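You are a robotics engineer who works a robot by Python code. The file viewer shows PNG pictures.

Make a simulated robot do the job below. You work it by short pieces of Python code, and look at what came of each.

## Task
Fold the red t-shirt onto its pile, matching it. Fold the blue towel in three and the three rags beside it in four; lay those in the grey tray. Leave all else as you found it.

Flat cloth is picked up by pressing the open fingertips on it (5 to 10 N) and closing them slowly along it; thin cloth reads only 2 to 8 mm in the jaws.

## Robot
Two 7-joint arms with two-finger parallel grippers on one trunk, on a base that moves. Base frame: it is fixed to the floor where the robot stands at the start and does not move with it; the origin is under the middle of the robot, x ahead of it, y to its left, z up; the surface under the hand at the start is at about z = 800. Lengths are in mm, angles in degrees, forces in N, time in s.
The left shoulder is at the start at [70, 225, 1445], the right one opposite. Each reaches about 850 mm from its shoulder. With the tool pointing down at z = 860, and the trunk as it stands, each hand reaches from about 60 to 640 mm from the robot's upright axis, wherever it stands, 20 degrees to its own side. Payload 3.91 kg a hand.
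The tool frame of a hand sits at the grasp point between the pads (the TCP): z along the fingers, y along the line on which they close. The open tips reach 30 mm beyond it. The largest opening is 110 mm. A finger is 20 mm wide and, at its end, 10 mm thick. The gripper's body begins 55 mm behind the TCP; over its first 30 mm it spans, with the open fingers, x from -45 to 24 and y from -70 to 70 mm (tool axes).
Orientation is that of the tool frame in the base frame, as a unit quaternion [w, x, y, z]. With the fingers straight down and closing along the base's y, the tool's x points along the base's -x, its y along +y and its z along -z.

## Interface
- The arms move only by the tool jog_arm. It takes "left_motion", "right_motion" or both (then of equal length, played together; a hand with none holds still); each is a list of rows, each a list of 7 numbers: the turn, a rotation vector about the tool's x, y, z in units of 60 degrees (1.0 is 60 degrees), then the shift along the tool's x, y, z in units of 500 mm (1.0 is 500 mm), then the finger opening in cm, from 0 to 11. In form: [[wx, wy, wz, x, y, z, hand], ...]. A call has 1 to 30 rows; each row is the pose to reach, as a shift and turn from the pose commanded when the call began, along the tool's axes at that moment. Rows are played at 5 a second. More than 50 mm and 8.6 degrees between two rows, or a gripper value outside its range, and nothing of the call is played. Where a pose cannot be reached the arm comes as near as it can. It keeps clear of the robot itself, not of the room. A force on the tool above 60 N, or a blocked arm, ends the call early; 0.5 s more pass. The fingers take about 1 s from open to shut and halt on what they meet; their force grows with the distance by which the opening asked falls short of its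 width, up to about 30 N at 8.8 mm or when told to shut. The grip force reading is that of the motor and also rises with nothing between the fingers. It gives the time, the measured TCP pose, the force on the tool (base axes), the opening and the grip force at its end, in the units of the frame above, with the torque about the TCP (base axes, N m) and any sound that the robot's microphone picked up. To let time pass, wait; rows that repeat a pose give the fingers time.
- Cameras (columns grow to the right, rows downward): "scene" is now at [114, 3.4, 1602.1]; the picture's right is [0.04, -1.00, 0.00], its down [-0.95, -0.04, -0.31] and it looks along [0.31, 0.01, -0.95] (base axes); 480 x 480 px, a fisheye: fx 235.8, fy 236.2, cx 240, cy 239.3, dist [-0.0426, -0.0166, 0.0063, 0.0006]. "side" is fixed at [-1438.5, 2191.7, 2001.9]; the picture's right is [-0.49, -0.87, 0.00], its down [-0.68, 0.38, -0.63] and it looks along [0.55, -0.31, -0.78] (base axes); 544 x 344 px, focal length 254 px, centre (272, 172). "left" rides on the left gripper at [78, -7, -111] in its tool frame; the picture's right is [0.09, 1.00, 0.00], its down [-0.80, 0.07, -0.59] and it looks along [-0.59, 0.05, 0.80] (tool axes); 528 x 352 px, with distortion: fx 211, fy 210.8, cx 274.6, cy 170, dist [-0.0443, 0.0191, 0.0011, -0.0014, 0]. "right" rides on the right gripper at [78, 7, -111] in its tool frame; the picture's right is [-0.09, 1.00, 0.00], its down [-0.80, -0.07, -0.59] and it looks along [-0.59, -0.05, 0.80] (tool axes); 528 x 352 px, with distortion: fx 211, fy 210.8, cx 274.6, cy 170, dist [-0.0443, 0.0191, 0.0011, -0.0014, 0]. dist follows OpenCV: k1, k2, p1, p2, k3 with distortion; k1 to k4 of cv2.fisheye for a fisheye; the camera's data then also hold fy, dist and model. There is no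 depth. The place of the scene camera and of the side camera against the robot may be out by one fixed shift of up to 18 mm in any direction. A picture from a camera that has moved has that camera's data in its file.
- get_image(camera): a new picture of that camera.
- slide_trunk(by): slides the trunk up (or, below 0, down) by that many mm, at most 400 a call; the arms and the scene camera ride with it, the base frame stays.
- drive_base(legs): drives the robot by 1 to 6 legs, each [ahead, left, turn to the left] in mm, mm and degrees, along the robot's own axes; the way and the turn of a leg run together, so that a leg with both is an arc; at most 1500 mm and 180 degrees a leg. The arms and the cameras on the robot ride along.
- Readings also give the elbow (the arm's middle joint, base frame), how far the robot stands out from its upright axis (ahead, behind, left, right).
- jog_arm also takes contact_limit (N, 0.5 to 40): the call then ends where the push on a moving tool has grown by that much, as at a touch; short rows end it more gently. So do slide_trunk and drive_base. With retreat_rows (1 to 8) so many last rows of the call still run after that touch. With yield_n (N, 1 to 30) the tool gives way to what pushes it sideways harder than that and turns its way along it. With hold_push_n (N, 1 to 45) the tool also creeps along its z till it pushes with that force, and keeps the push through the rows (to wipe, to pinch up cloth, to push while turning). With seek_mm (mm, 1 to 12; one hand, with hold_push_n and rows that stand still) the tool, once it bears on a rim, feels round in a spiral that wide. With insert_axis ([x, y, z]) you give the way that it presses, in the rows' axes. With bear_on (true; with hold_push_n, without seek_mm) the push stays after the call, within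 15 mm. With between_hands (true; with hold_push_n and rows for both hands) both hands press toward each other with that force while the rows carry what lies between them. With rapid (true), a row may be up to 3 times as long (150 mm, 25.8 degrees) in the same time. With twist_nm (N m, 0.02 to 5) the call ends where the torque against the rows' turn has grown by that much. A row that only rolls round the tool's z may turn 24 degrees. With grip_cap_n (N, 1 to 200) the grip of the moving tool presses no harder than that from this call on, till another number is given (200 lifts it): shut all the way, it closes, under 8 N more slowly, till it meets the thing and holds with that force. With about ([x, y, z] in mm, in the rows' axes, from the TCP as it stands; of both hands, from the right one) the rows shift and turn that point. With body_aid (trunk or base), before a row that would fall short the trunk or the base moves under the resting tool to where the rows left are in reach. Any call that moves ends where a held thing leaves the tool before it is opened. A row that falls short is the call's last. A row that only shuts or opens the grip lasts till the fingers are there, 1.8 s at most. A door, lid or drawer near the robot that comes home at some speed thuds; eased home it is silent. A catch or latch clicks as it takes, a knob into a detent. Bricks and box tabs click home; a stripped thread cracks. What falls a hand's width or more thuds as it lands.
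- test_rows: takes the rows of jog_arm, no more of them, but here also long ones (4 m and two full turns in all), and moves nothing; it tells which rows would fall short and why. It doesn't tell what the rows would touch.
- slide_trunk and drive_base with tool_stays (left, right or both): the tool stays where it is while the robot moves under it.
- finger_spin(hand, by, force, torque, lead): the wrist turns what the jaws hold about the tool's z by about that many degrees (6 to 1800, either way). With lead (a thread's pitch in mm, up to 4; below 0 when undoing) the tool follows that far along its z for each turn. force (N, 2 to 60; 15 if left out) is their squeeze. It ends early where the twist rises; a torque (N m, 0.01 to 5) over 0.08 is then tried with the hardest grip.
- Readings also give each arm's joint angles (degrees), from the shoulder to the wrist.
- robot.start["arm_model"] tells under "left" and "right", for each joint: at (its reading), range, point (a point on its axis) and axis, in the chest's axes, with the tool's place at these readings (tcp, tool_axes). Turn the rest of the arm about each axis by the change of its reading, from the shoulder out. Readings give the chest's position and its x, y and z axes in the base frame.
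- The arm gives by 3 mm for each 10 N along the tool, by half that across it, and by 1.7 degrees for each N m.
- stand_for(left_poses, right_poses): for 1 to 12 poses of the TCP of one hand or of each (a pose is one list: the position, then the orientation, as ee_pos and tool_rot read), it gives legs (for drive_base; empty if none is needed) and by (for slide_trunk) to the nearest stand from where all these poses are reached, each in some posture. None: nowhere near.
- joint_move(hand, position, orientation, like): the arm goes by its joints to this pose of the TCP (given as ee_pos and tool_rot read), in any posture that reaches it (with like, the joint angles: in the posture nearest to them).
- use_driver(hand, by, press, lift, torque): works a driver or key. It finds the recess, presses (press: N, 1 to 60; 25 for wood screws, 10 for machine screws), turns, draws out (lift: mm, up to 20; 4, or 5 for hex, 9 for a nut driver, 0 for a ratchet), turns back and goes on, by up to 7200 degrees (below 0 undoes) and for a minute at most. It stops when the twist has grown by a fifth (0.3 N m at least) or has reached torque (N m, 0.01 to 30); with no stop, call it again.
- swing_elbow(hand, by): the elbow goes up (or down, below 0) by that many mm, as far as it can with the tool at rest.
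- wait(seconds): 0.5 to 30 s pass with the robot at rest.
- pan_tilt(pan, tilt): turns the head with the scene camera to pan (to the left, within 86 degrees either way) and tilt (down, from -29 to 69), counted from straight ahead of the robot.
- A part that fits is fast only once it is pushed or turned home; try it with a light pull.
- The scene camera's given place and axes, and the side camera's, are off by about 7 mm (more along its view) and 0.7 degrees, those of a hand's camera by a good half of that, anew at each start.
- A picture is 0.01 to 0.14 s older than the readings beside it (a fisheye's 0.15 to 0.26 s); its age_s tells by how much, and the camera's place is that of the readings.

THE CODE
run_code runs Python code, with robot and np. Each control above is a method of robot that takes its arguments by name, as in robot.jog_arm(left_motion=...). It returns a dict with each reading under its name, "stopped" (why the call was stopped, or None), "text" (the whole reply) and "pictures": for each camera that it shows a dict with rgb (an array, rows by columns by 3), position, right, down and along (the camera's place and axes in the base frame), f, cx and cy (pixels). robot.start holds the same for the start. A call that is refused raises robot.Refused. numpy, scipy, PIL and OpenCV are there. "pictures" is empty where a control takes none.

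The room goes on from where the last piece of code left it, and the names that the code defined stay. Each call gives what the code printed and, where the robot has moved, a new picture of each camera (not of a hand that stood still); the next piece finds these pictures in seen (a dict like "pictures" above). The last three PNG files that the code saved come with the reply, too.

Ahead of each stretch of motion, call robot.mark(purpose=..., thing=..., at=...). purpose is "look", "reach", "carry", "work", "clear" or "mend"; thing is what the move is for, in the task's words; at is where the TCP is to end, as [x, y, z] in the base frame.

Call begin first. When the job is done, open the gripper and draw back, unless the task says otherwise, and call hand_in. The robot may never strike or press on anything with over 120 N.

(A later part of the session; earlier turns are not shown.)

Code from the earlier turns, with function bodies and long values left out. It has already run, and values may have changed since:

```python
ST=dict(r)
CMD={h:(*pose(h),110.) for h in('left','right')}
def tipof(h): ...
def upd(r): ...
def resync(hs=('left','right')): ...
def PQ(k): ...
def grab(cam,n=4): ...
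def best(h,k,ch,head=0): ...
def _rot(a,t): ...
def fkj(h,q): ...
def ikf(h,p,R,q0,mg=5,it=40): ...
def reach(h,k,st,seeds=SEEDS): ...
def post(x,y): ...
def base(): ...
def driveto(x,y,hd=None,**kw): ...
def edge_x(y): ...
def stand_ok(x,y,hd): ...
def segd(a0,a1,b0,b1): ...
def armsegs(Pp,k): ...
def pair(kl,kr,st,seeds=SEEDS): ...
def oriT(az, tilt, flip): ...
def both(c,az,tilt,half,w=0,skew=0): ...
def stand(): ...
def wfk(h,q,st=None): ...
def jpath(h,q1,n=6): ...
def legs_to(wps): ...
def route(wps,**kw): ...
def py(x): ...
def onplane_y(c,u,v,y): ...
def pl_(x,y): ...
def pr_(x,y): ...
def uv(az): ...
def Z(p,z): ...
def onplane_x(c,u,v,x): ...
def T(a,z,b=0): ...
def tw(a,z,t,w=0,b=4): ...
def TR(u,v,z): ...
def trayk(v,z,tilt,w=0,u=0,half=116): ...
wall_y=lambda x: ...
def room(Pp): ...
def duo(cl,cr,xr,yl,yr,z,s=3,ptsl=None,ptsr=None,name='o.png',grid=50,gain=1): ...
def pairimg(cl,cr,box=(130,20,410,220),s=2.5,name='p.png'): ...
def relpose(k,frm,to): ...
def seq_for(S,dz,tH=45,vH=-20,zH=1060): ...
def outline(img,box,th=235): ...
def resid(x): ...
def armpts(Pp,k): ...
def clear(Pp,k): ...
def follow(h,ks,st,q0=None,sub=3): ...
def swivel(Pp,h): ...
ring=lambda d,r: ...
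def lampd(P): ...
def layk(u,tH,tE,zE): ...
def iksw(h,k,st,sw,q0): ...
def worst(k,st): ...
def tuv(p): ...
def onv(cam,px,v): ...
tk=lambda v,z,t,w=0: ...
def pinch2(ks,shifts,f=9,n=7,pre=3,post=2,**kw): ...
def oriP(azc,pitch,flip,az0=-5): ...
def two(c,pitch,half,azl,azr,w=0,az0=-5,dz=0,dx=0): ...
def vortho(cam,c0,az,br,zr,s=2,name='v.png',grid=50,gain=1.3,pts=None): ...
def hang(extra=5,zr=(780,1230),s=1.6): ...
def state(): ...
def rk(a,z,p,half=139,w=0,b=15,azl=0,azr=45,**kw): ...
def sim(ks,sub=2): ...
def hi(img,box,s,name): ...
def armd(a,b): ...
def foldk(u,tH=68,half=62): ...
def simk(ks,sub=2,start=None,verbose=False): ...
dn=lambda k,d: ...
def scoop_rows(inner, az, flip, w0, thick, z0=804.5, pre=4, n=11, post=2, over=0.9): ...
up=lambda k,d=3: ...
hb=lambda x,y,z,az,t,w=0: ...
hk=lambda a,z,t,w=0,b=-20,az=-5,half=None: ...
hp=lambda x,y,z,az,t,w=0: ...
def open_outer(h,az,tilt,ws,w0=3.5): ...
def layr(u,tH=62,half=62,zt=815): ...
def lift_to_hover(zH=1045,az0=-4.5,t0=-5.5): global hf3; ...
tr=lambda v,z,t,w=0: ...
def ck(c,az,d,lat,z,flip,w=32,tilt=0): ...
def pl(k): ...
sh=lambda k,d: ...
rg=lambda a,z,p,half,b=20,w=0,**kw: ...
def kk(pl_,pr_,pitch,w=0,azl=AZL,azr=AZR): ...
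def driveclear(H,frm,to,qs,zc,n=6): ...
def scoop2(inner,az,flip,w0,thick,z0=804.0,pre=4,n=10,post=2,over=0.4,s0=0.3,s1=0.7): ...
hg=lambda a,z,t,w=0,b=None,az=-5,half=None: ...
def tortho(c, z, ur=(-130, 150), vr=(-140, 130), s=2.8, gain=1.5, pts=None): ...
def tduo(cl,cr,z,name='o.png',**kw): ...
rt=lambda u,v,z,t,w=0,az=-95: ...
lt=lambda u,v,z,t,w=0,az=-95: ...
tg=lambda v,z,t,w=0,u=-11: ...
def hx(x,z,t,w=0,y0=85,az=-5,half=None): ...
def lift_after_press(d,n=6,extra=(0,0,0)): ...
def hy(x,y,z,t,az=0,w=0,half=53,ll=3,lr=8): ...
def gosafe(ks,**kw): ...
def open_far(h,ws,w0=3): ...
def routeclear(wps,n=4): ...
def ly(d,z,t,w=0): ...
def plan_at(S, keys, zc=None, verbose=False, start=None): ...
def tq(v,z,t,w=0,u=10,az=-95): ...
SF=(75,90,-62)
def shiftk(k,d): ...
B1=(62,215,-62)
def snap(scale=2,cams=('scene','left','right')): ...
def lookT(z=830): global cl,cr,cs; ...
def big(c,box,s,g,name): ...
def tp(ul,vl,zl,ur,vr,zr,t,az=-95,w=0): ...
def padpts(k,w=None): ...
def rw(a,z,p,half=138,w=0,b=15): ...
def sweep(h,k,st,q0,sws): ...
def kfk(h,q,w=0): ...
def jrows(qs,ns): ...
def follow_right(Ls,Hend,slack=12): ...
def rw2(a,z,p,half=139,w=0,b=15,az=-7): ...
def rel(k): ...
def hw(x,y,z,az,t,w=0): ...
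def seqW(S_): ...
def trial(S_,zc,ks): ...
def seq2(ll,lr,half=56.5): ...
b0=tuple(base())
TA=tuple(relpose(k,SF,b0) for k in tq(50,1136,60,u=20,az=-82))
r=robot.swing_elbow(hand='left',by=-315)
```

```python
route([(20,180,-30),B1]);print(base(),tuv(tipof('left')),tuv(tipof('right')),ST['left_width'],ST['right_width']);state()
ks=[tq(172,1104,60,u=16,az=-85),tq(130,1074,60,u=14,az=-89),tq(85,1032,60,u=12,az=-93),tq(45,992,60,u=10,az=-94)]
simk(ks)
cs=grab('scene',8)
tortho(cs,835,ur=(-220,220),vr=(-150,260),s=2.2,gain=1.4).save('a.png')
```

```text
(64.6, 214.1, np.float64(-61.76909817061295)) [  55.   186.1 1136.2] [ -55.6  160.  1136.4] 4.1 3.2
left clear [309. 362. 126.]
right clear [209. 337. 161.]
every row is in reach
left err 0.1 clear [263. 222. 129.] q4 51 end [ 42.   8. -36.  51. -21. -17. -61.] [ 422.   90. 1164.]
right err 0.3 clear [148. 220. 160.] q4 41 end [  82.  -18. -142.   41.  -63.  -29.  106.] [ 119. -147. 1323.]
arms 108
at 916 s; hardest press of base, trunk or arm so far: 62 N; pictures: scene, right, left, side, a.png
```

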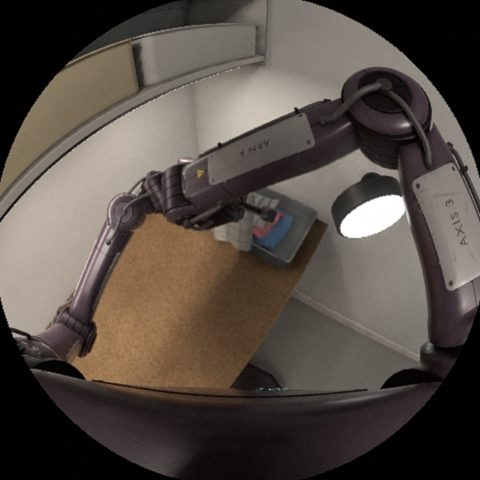

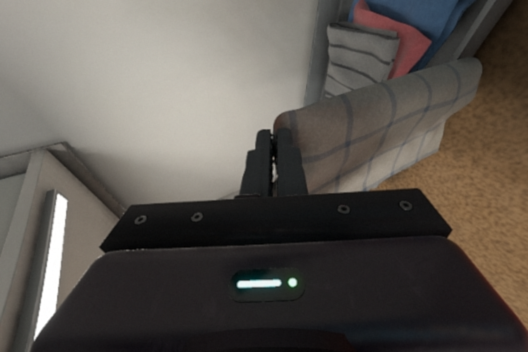

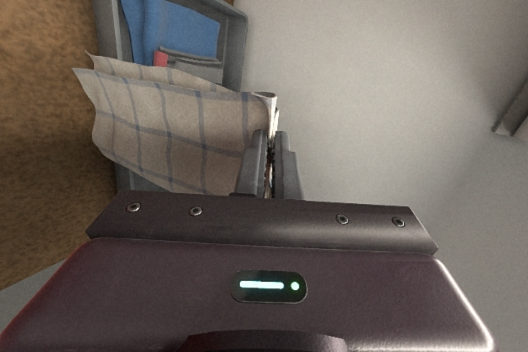

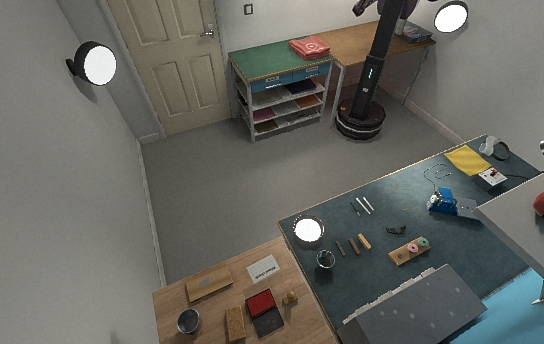

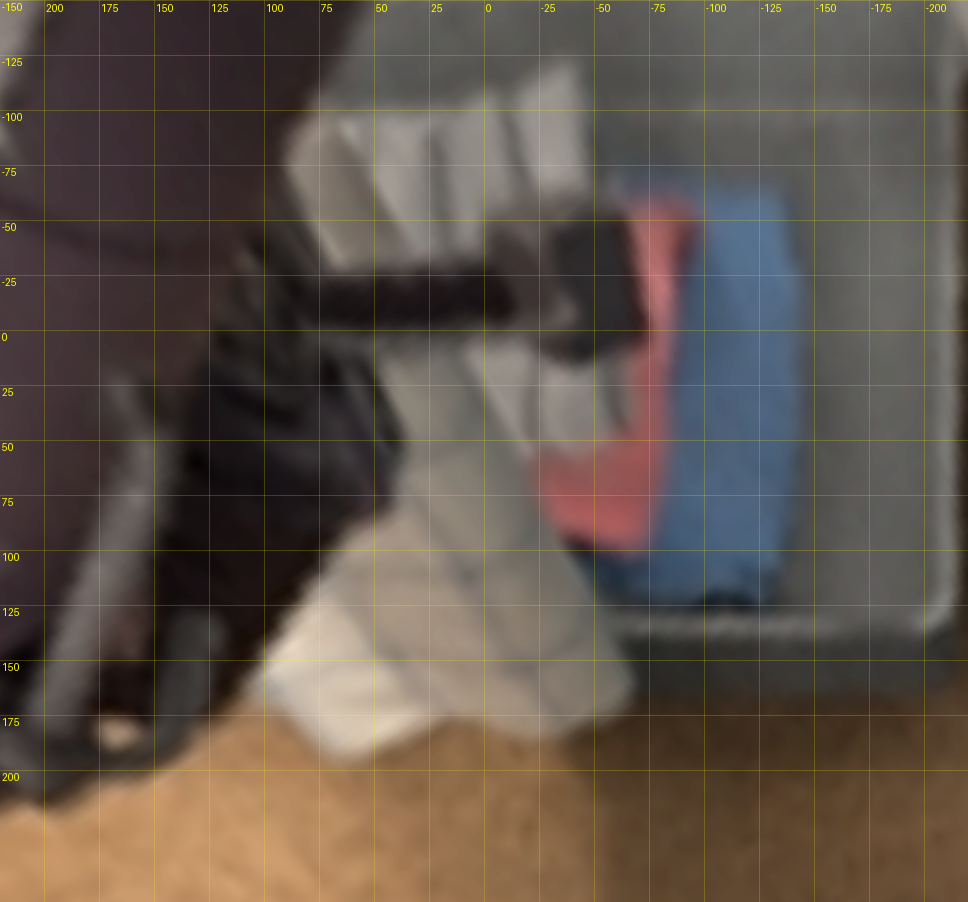

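```python
robot.mark(purpose='work',thing='white rag',at=[float(x) for x in ks[-1][0][0]])
gosafe(ks,step=26)
state();print(ST['left_width'],ST['right_width'],ST['left_joint angles'],ST['right_joint angles'],ST['right_elbow'])
cs=grab('scene',8);cl=grab('left',6);cr=grab('right',6)
tortho(cs,835,ur=(-220,220),vr=(-150,260),s=2.2,gain=1.4).save('a.png')
routeclear([(68,100,-61.5)])
```

```text
stopped None
left clear [262. 223. 156.]
right clear [147. 222. 227.]
4.1 3.2 [41.4, 8.9, -36.1, 53.1, -21.3, -17.7, -60.9] [78.8, -8.9, -121.2, 44.2, -62.5, -48.1, 91.9] [87.0, -171.0, 1308.0]
route clear (lamp,wall,shelf) left [257. 111. 146.] right [110. 109. 222.]
at 918 s; hardest press of base, trunk or arm so far: 62 N; pictures: scene, right, left, side, a.png
```

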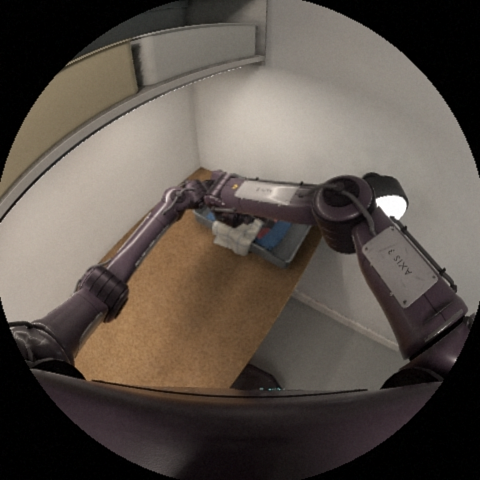

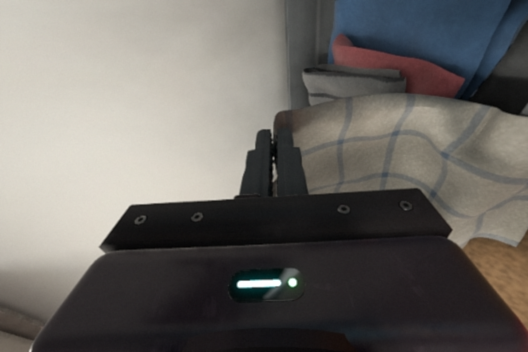

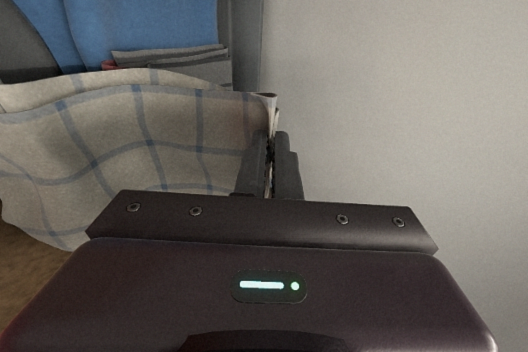

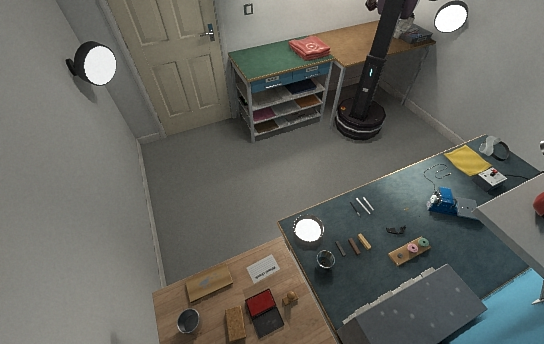

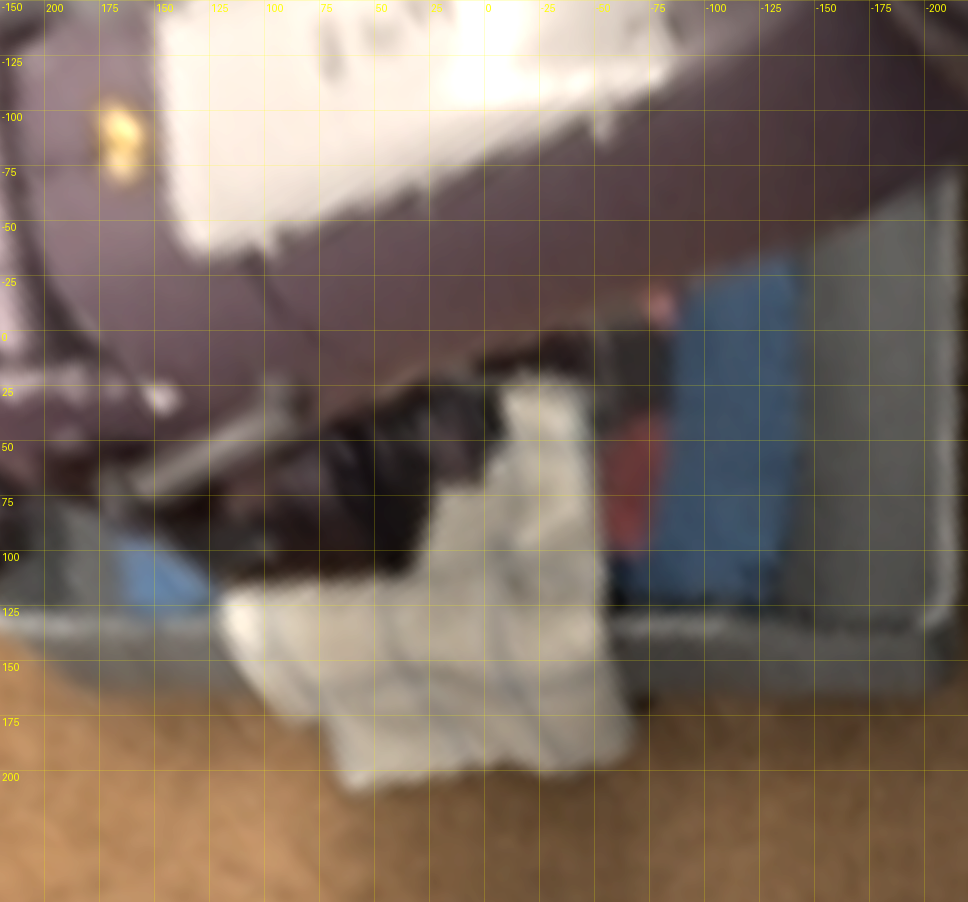

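```python
driveto(68,96,-61.5);print(base());state()
lookT(838)
big(cl,(0,0,330,352),2.6,1.6,'b.png');big(cr,(200,0,528,352),2.6,1.8,'c.png')
```

```text
(68.9, 94.3, np.float64(-61.50249098775206))
left clear [254. 107. 145.]
right clear [108. 105. 218.]
[-3.2, 1.7, -2.3] [1.4, 1.7, 0.2] [ 83.6 -69.8 992.4] [-29.1 -72.  991.9]
at 921 s; hardest press of base, trunk or arm so far: 62 N; pictures: scene, right, left, side, a.png, b.png, c.png
```

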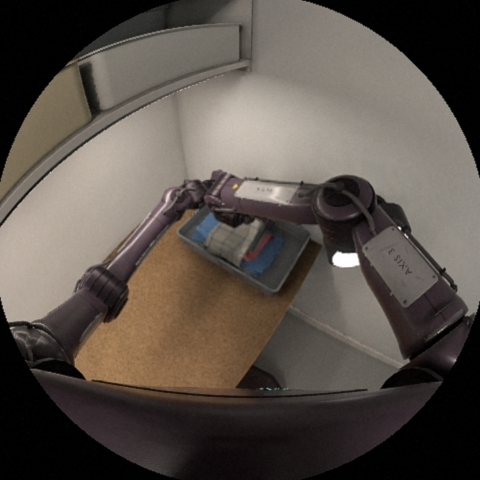

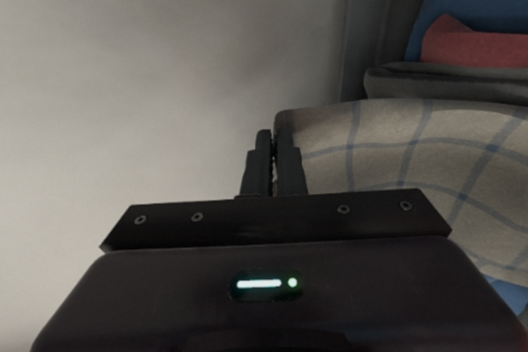

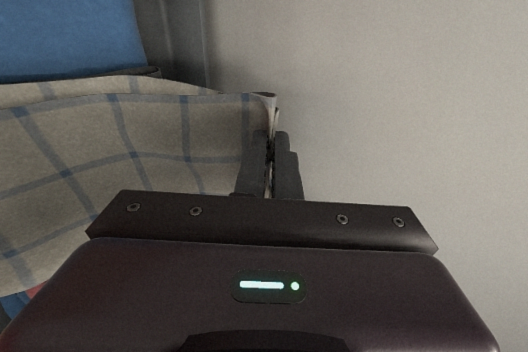

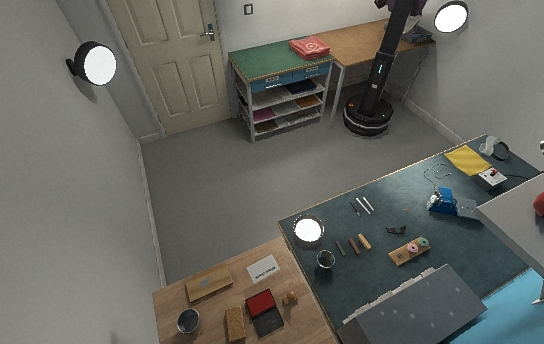

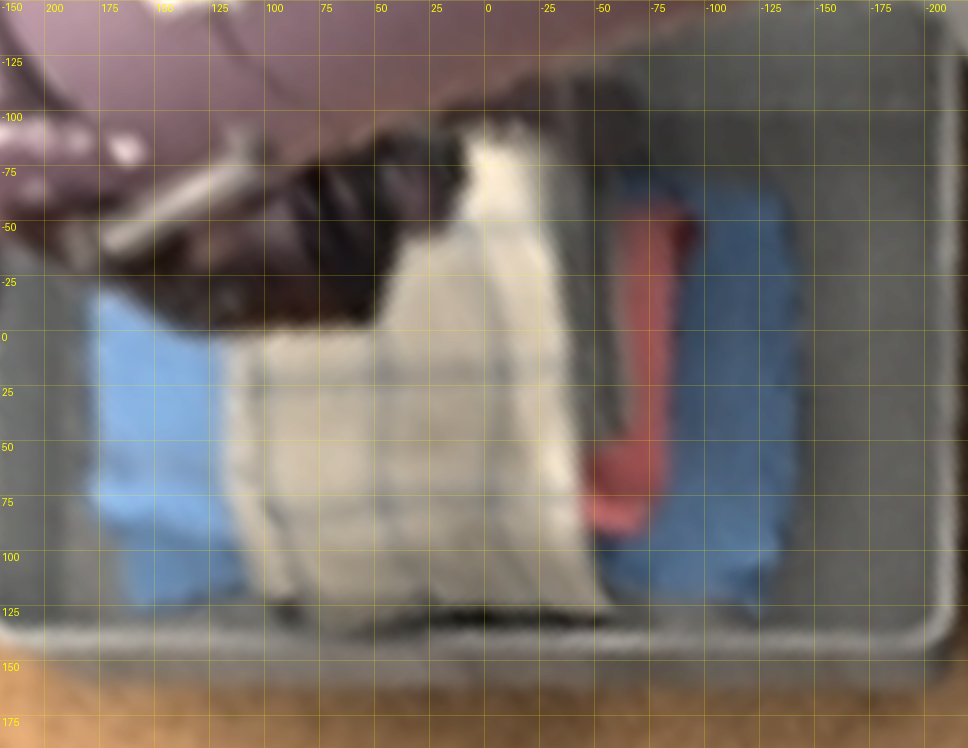

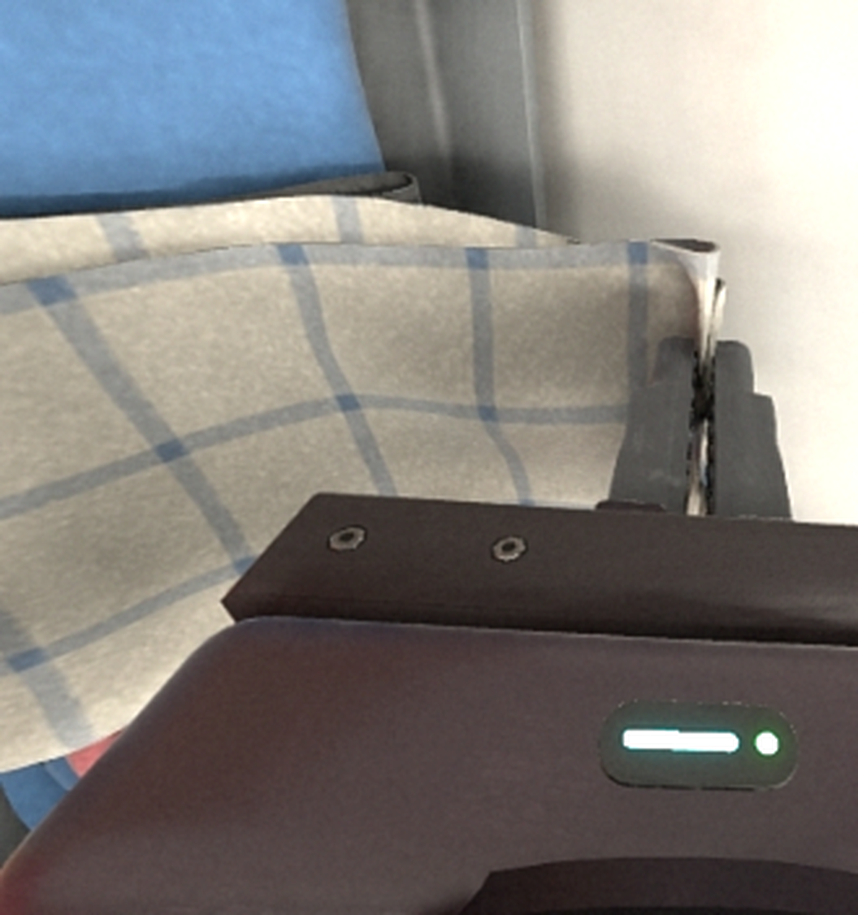

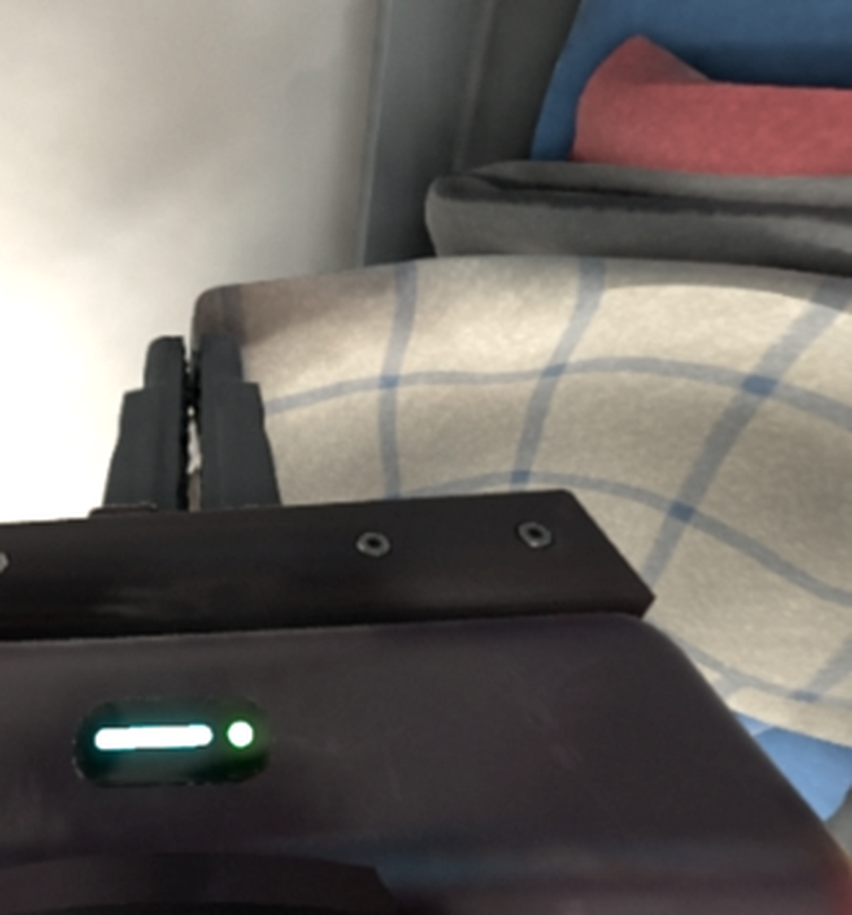

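```python
ks=[tp(76,-106,988,-37.5,-106,988,60,-94.5)]
simk(ks)
gosafe(ks,step=16)
lookT(838)
tduo(cl,cr,840,name='b.png',ur=(-130,160),vr=(-140,140),s=2.3)
```

```text
every row is in reach
left err 0.1 clear [237.  70. 143.] q4 34 end [ 50.   1. -38.  35. -20. -11. -64.] [ 407.  -71. 1194.]
right err 0.1 clear [102.  70. 222.] q4 36 end [  77.   -9. -123.   37.  -57.  -44.   86.] [  94. -291. 1300.]
arms 113
stopped None
[-0.9, 1.5, -0.1] [2.6, 2.9, 1.4] [  76.5 -104.7  988.8] [ -37.2 -104.5  988.9]
at 923 s; hardest press of base, trunk or arm so far: 62 N; pictures: scene, right, left, side, a.png, b.png
```

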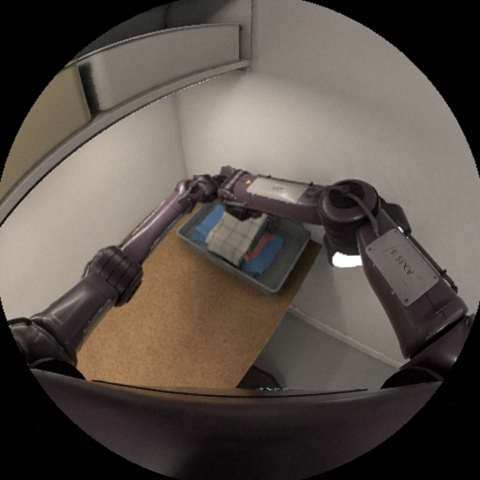

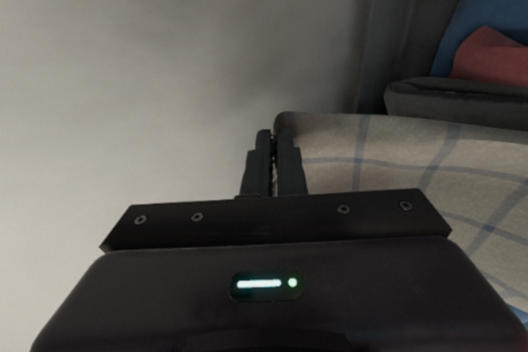

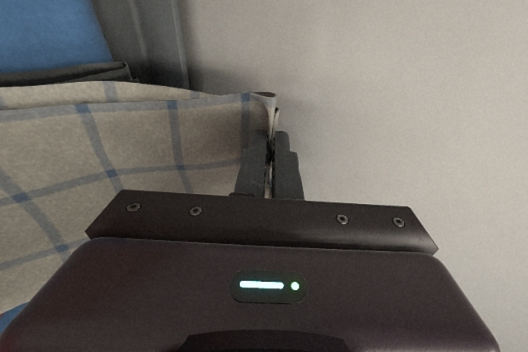

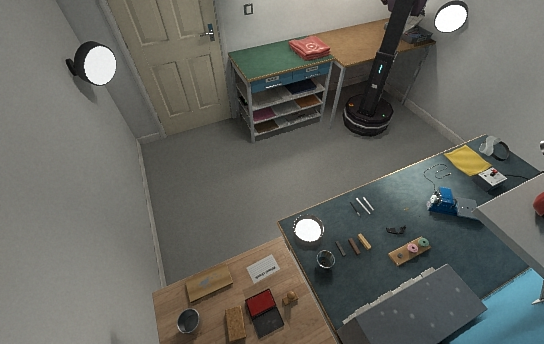

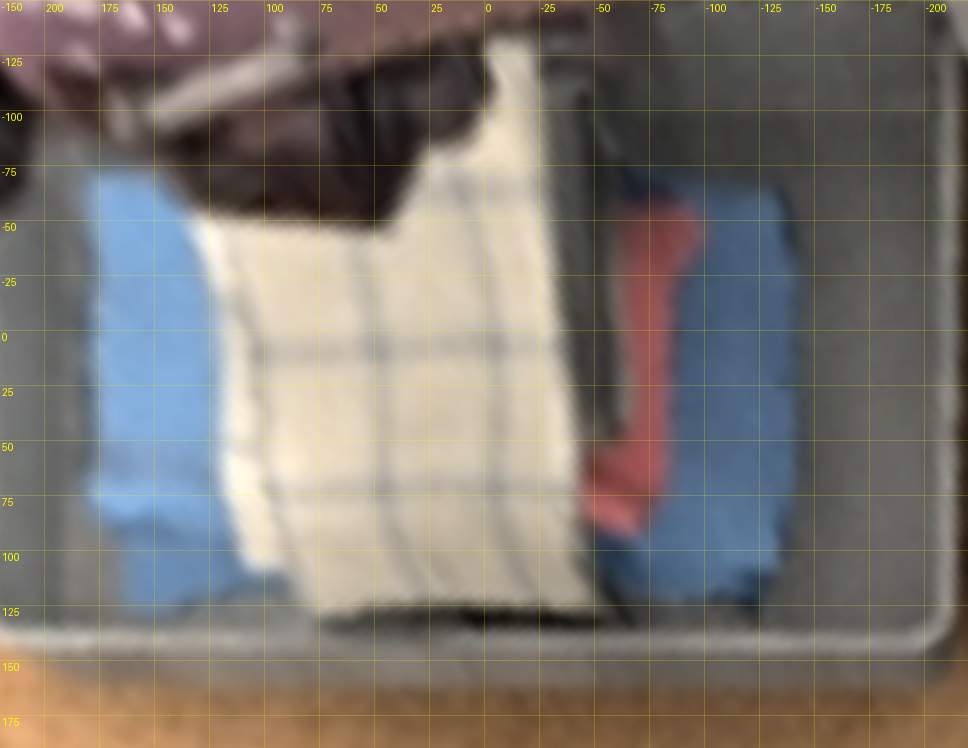

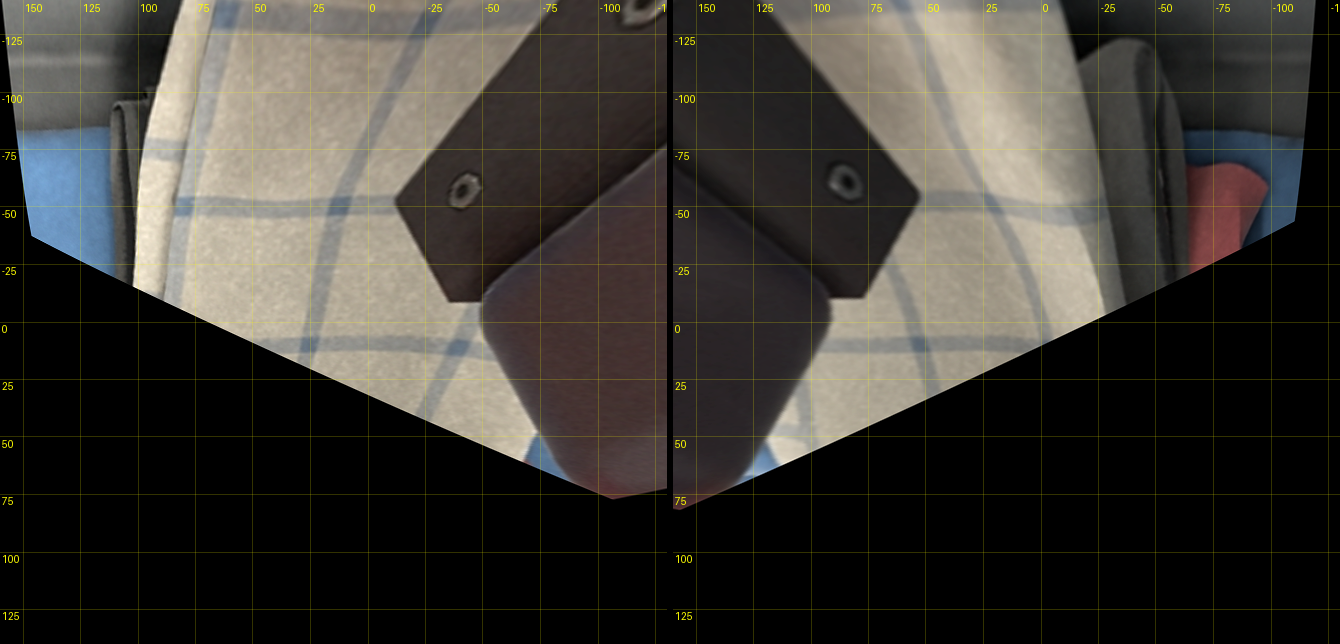

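```python
ks=[tp(74,-113,1018,-39.5,-113,1018,60,-94.5)]
simk(ks)
gosafe(ks,step=14)
lookT(838)
tduo(cl,cr,840,name='b.png',ur=(-130,160),vr=(-140,140),s=2.3)
```

```text
every row is in reach
left err 0.2 clear [228.  63. 140.] q4 35 end [ 51.   2. -37.  39. -22. -15. -62.] [ 411.  -71. 1198.]
right err 0.3 clear [ 97.  63. 205.] q4 37 end [  81.   -5. -118.   43.  -59.  -47.   85.] [  81. -307. 1318.]
arms 113
stopped None
[-1.8, 1.6, -0.7] [2.0, 2.1, 0.6] [  73.4 -113.5 1018.4] [ -40.5 -113.6 1017.8]
at 925 s; hardest press of base, trunk or arm so far: 62 N; pictures: scene, right, left, side, a.png, b.png
```

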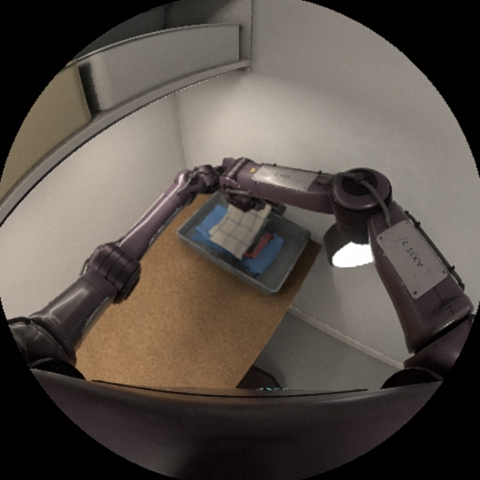

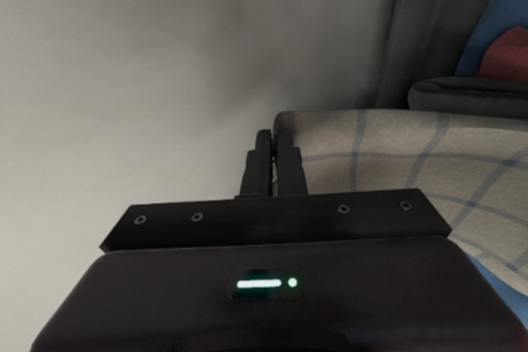

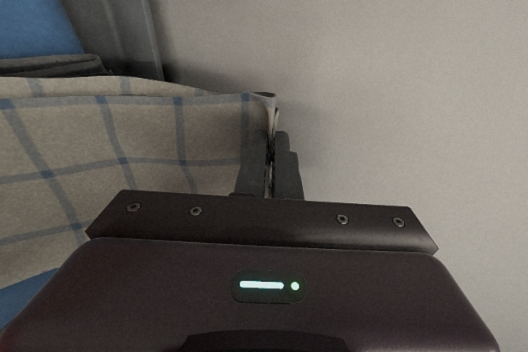

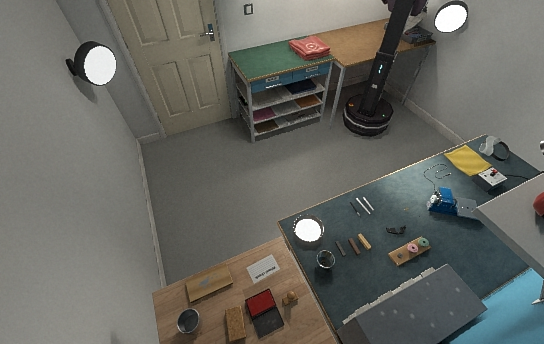

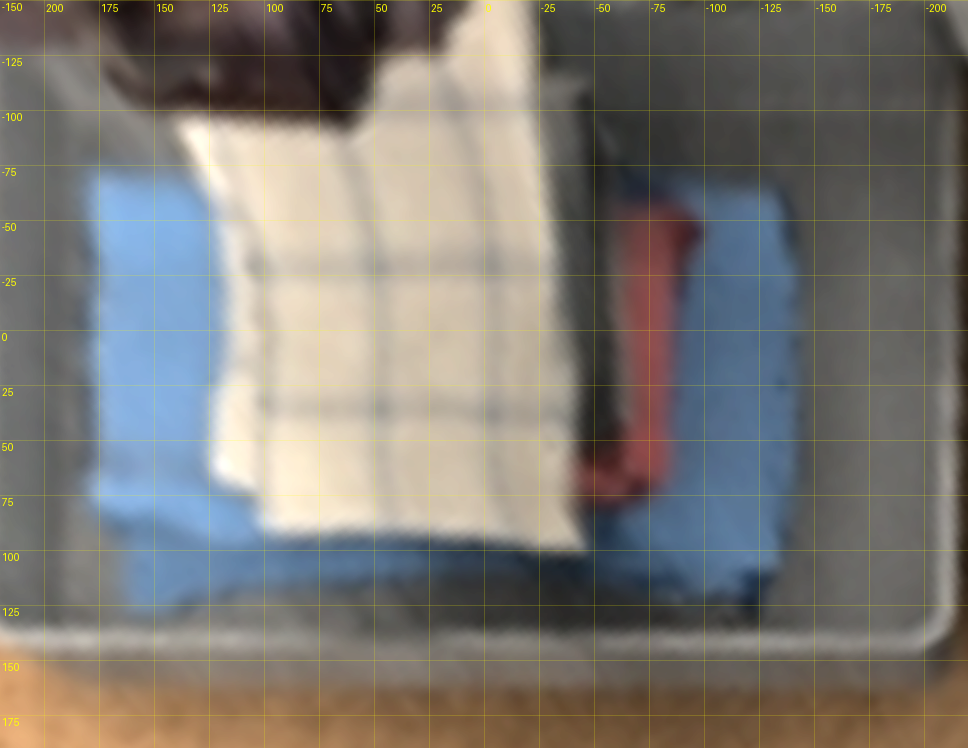

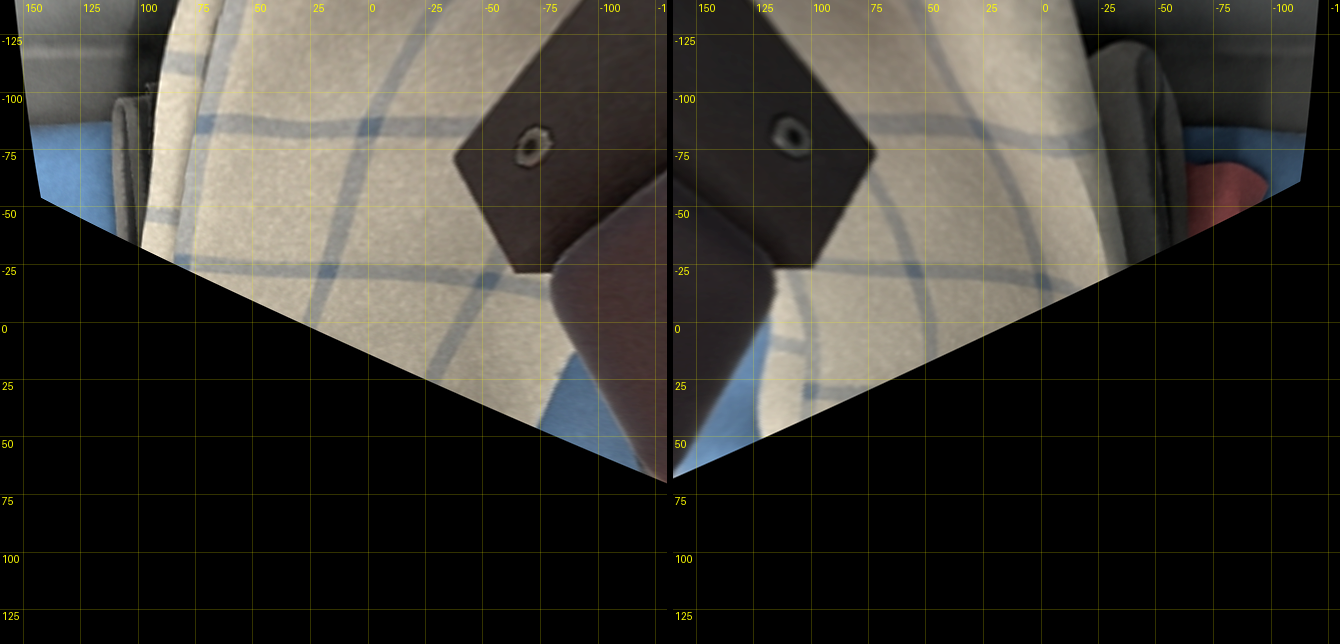

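```python
cs=grab('scene',24)
tortho(cs,830,ur=(-140,60),vr=(-20,150),s=5.5,gain=2.4).save('a.png')
big(cs,(225,225,290,280),18,2.2,'b.png')
s_=grab('side',16);big(s_,(385,15,445,55),18,1.8,'c.png')
```

```text
at 925 s; hardest press of base, trunk or arm so far: 62 N; pictures: a.png, b.png, c.png
```

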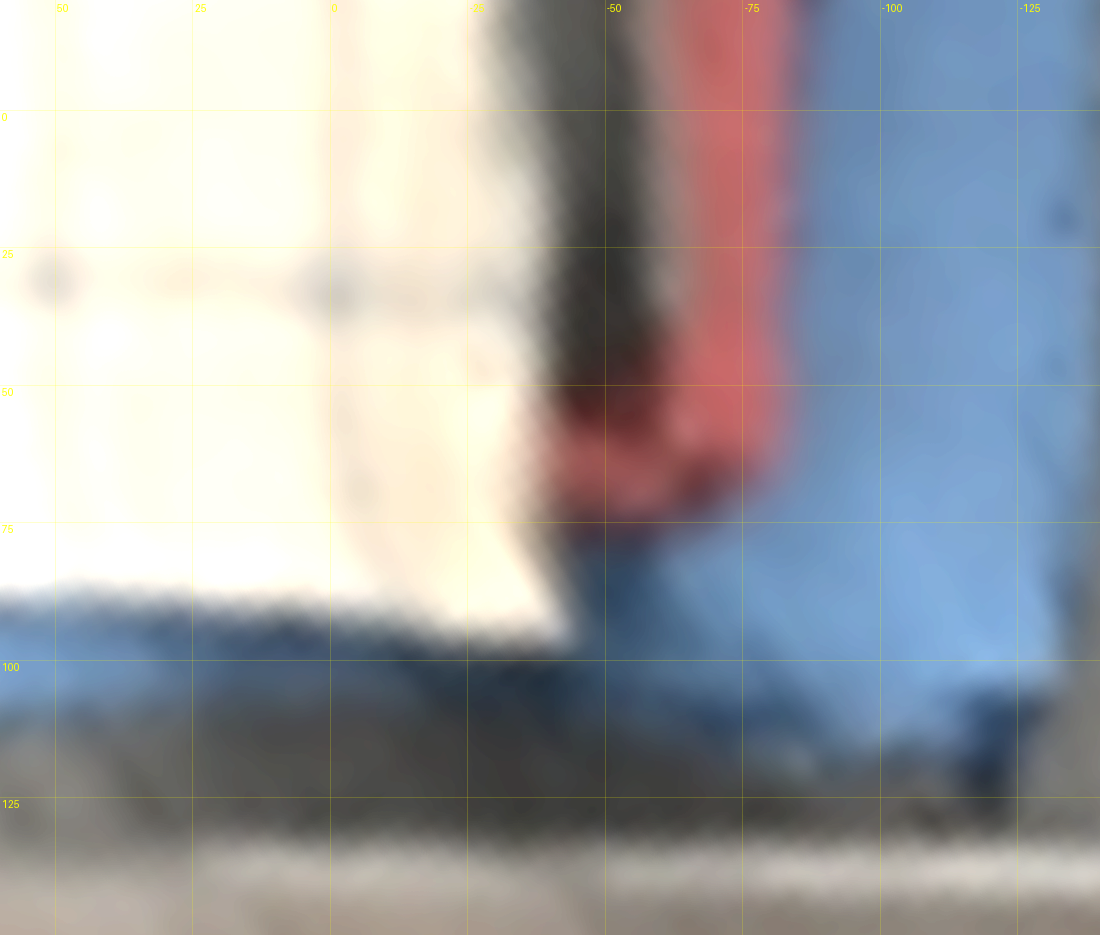

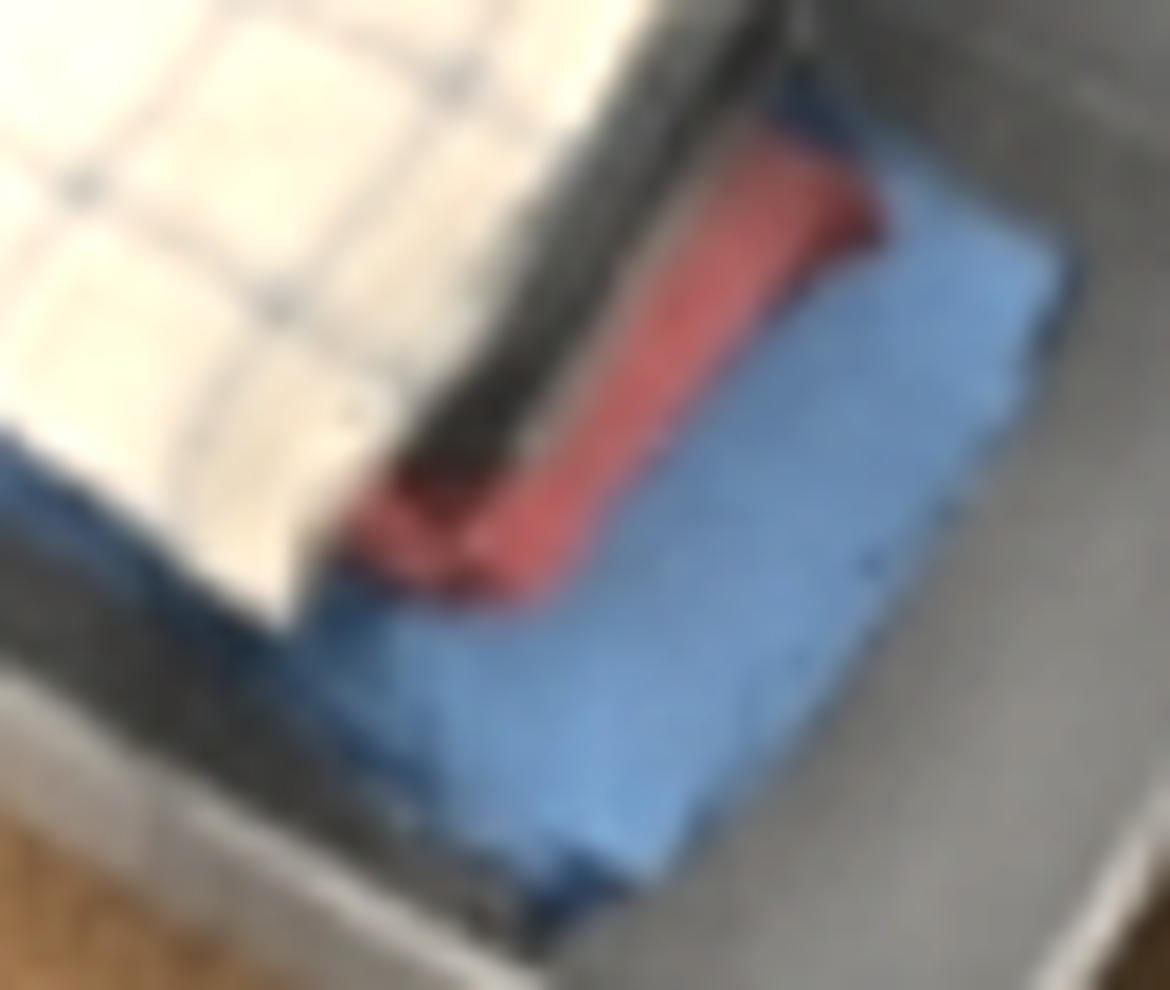

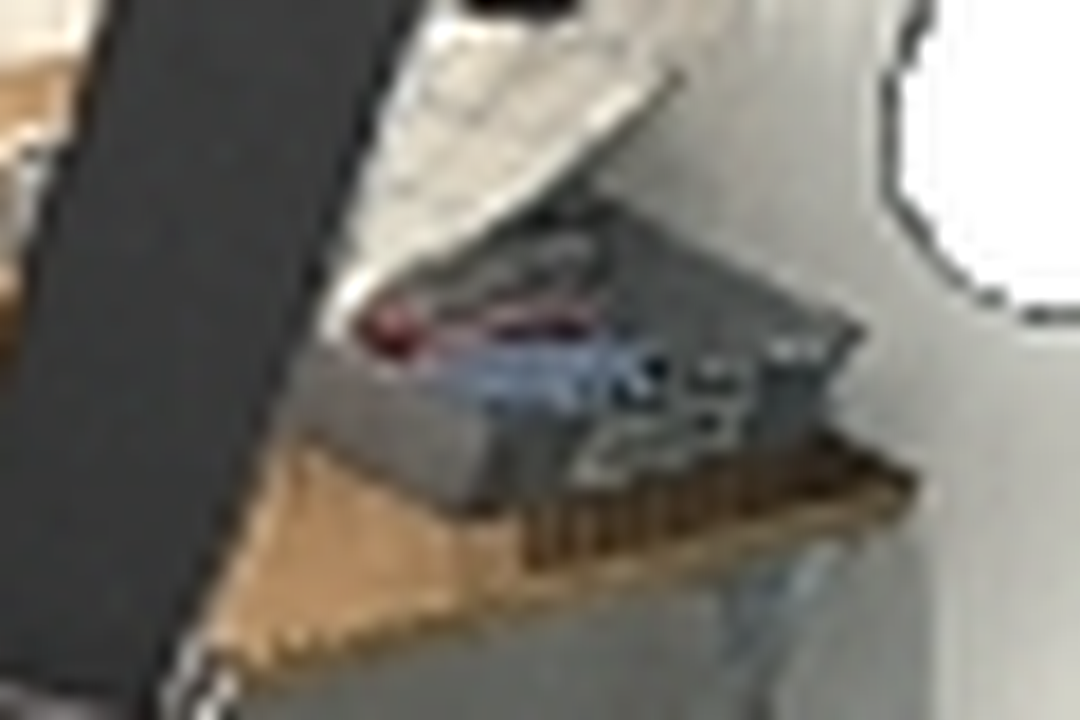

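```python
ks=[tp(66,-113,1052,-47.5,-117,1054,60,-94.5)]
simk(ks)
gosafe(ks,step=14)
lookT(840)
tduo(cl,cr,845,name='b.png',ur=(-130,160),vr=(-140,140),s=2.3)
```

```text
every row is in reach
left err 0.2 clear [219.  63. 139.] q4 39 end [ 50.   4. -36.  47. -24. -21. -59.] [ 418.  -65. 1195.]
right err 0.2 clear [101.  59. 180.] q4 42 end [  85.   -1. -116.   50.  -64.  -47.   87.] [  66. -322. 1342.]
arms 113
stopped None
[-0.6, 1.8, -1.5] [1.9, 3.0, 0.1] [  65.5 -113.  1052.2] [ -47.5 -117.  1054. ]
at 927 s; hardest press of base, trunk or arm so far: 62 N; pictures: scene, right, left, side, a.png, b.png
```

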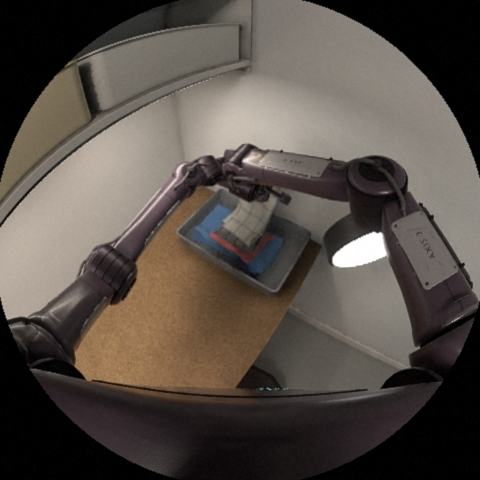

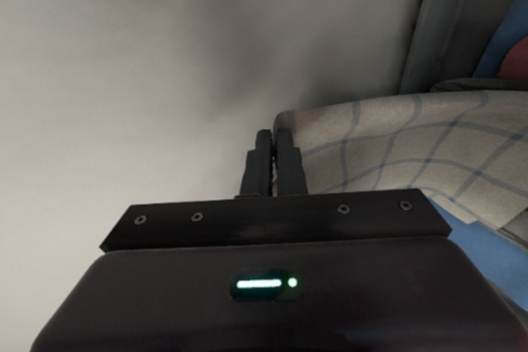

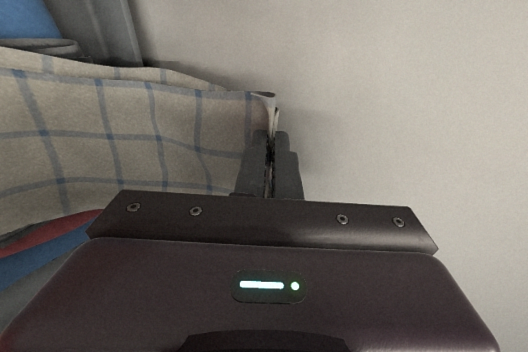

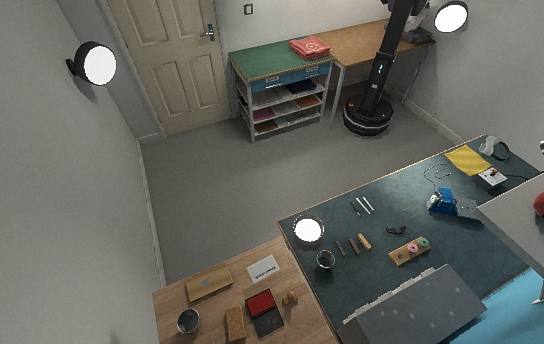

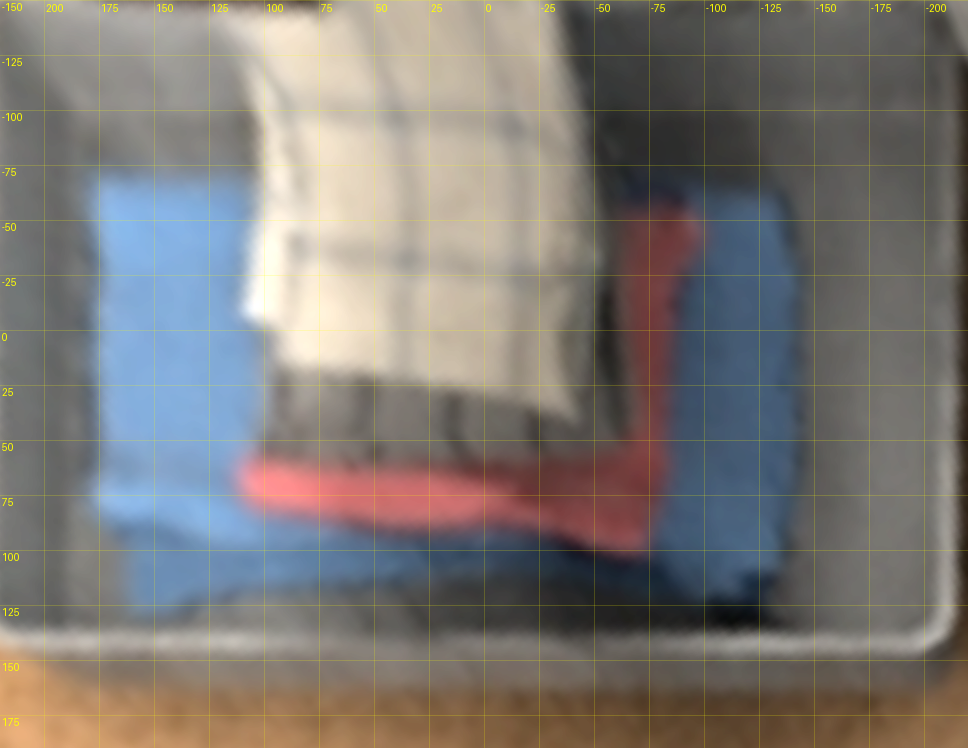

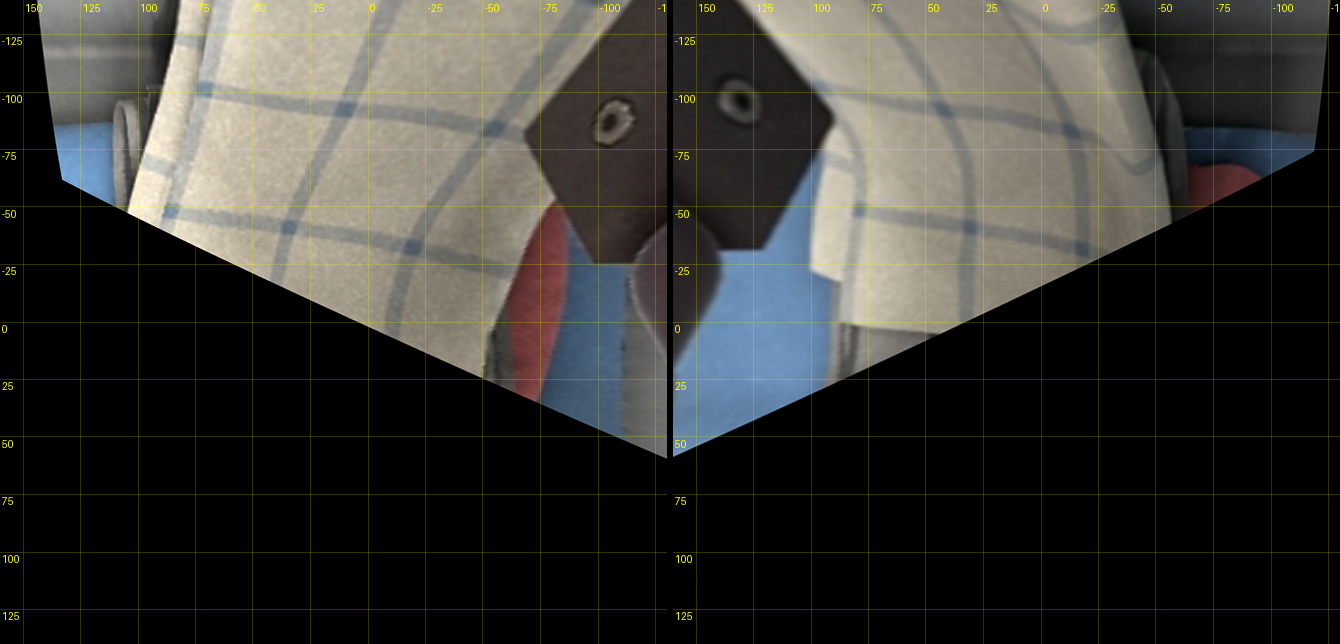

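```python
robot.mark(purpose='mend',thing='white rag',at=[float(x) for x in TR(70,45,1110)])
ks=[tq(-62,1085,60,u=10,az=-91),tq(-10,1098,60,u=10,az=-88),tq(30,1100,60,u=11,az=-86)]
simk(ks)
gosafe(ks,step=22)
lookT(840)
tduo(cl,cr,845,name='b.png',ur=(-130,160),vr=(-140,140),s=2.3)
```

```text
every row is in reach
left err 0.1 clear [219.  63. 139.] q4 47 end [ 25.  24. -29.  98. -26. -43. -45.] [ 460.   77. 1132.]
right err 0.3 clear [101.  59. 153.] q4 50 end [ 106.  -12. -131.   82.  -79.  -31.  124.] [ 105. -283. 1443.]
arms 109
stopped None
[-0.9, 0.5, 0.5] [0.9, 2.7, 0.7] [  66.4   38.9 1100. ] [ -45.3   21.3 1100.2]
at 930 s; hardest press of base, trunk or arm so far: 62 N; pictures: scene, right, left, side, a.png, b.png
```

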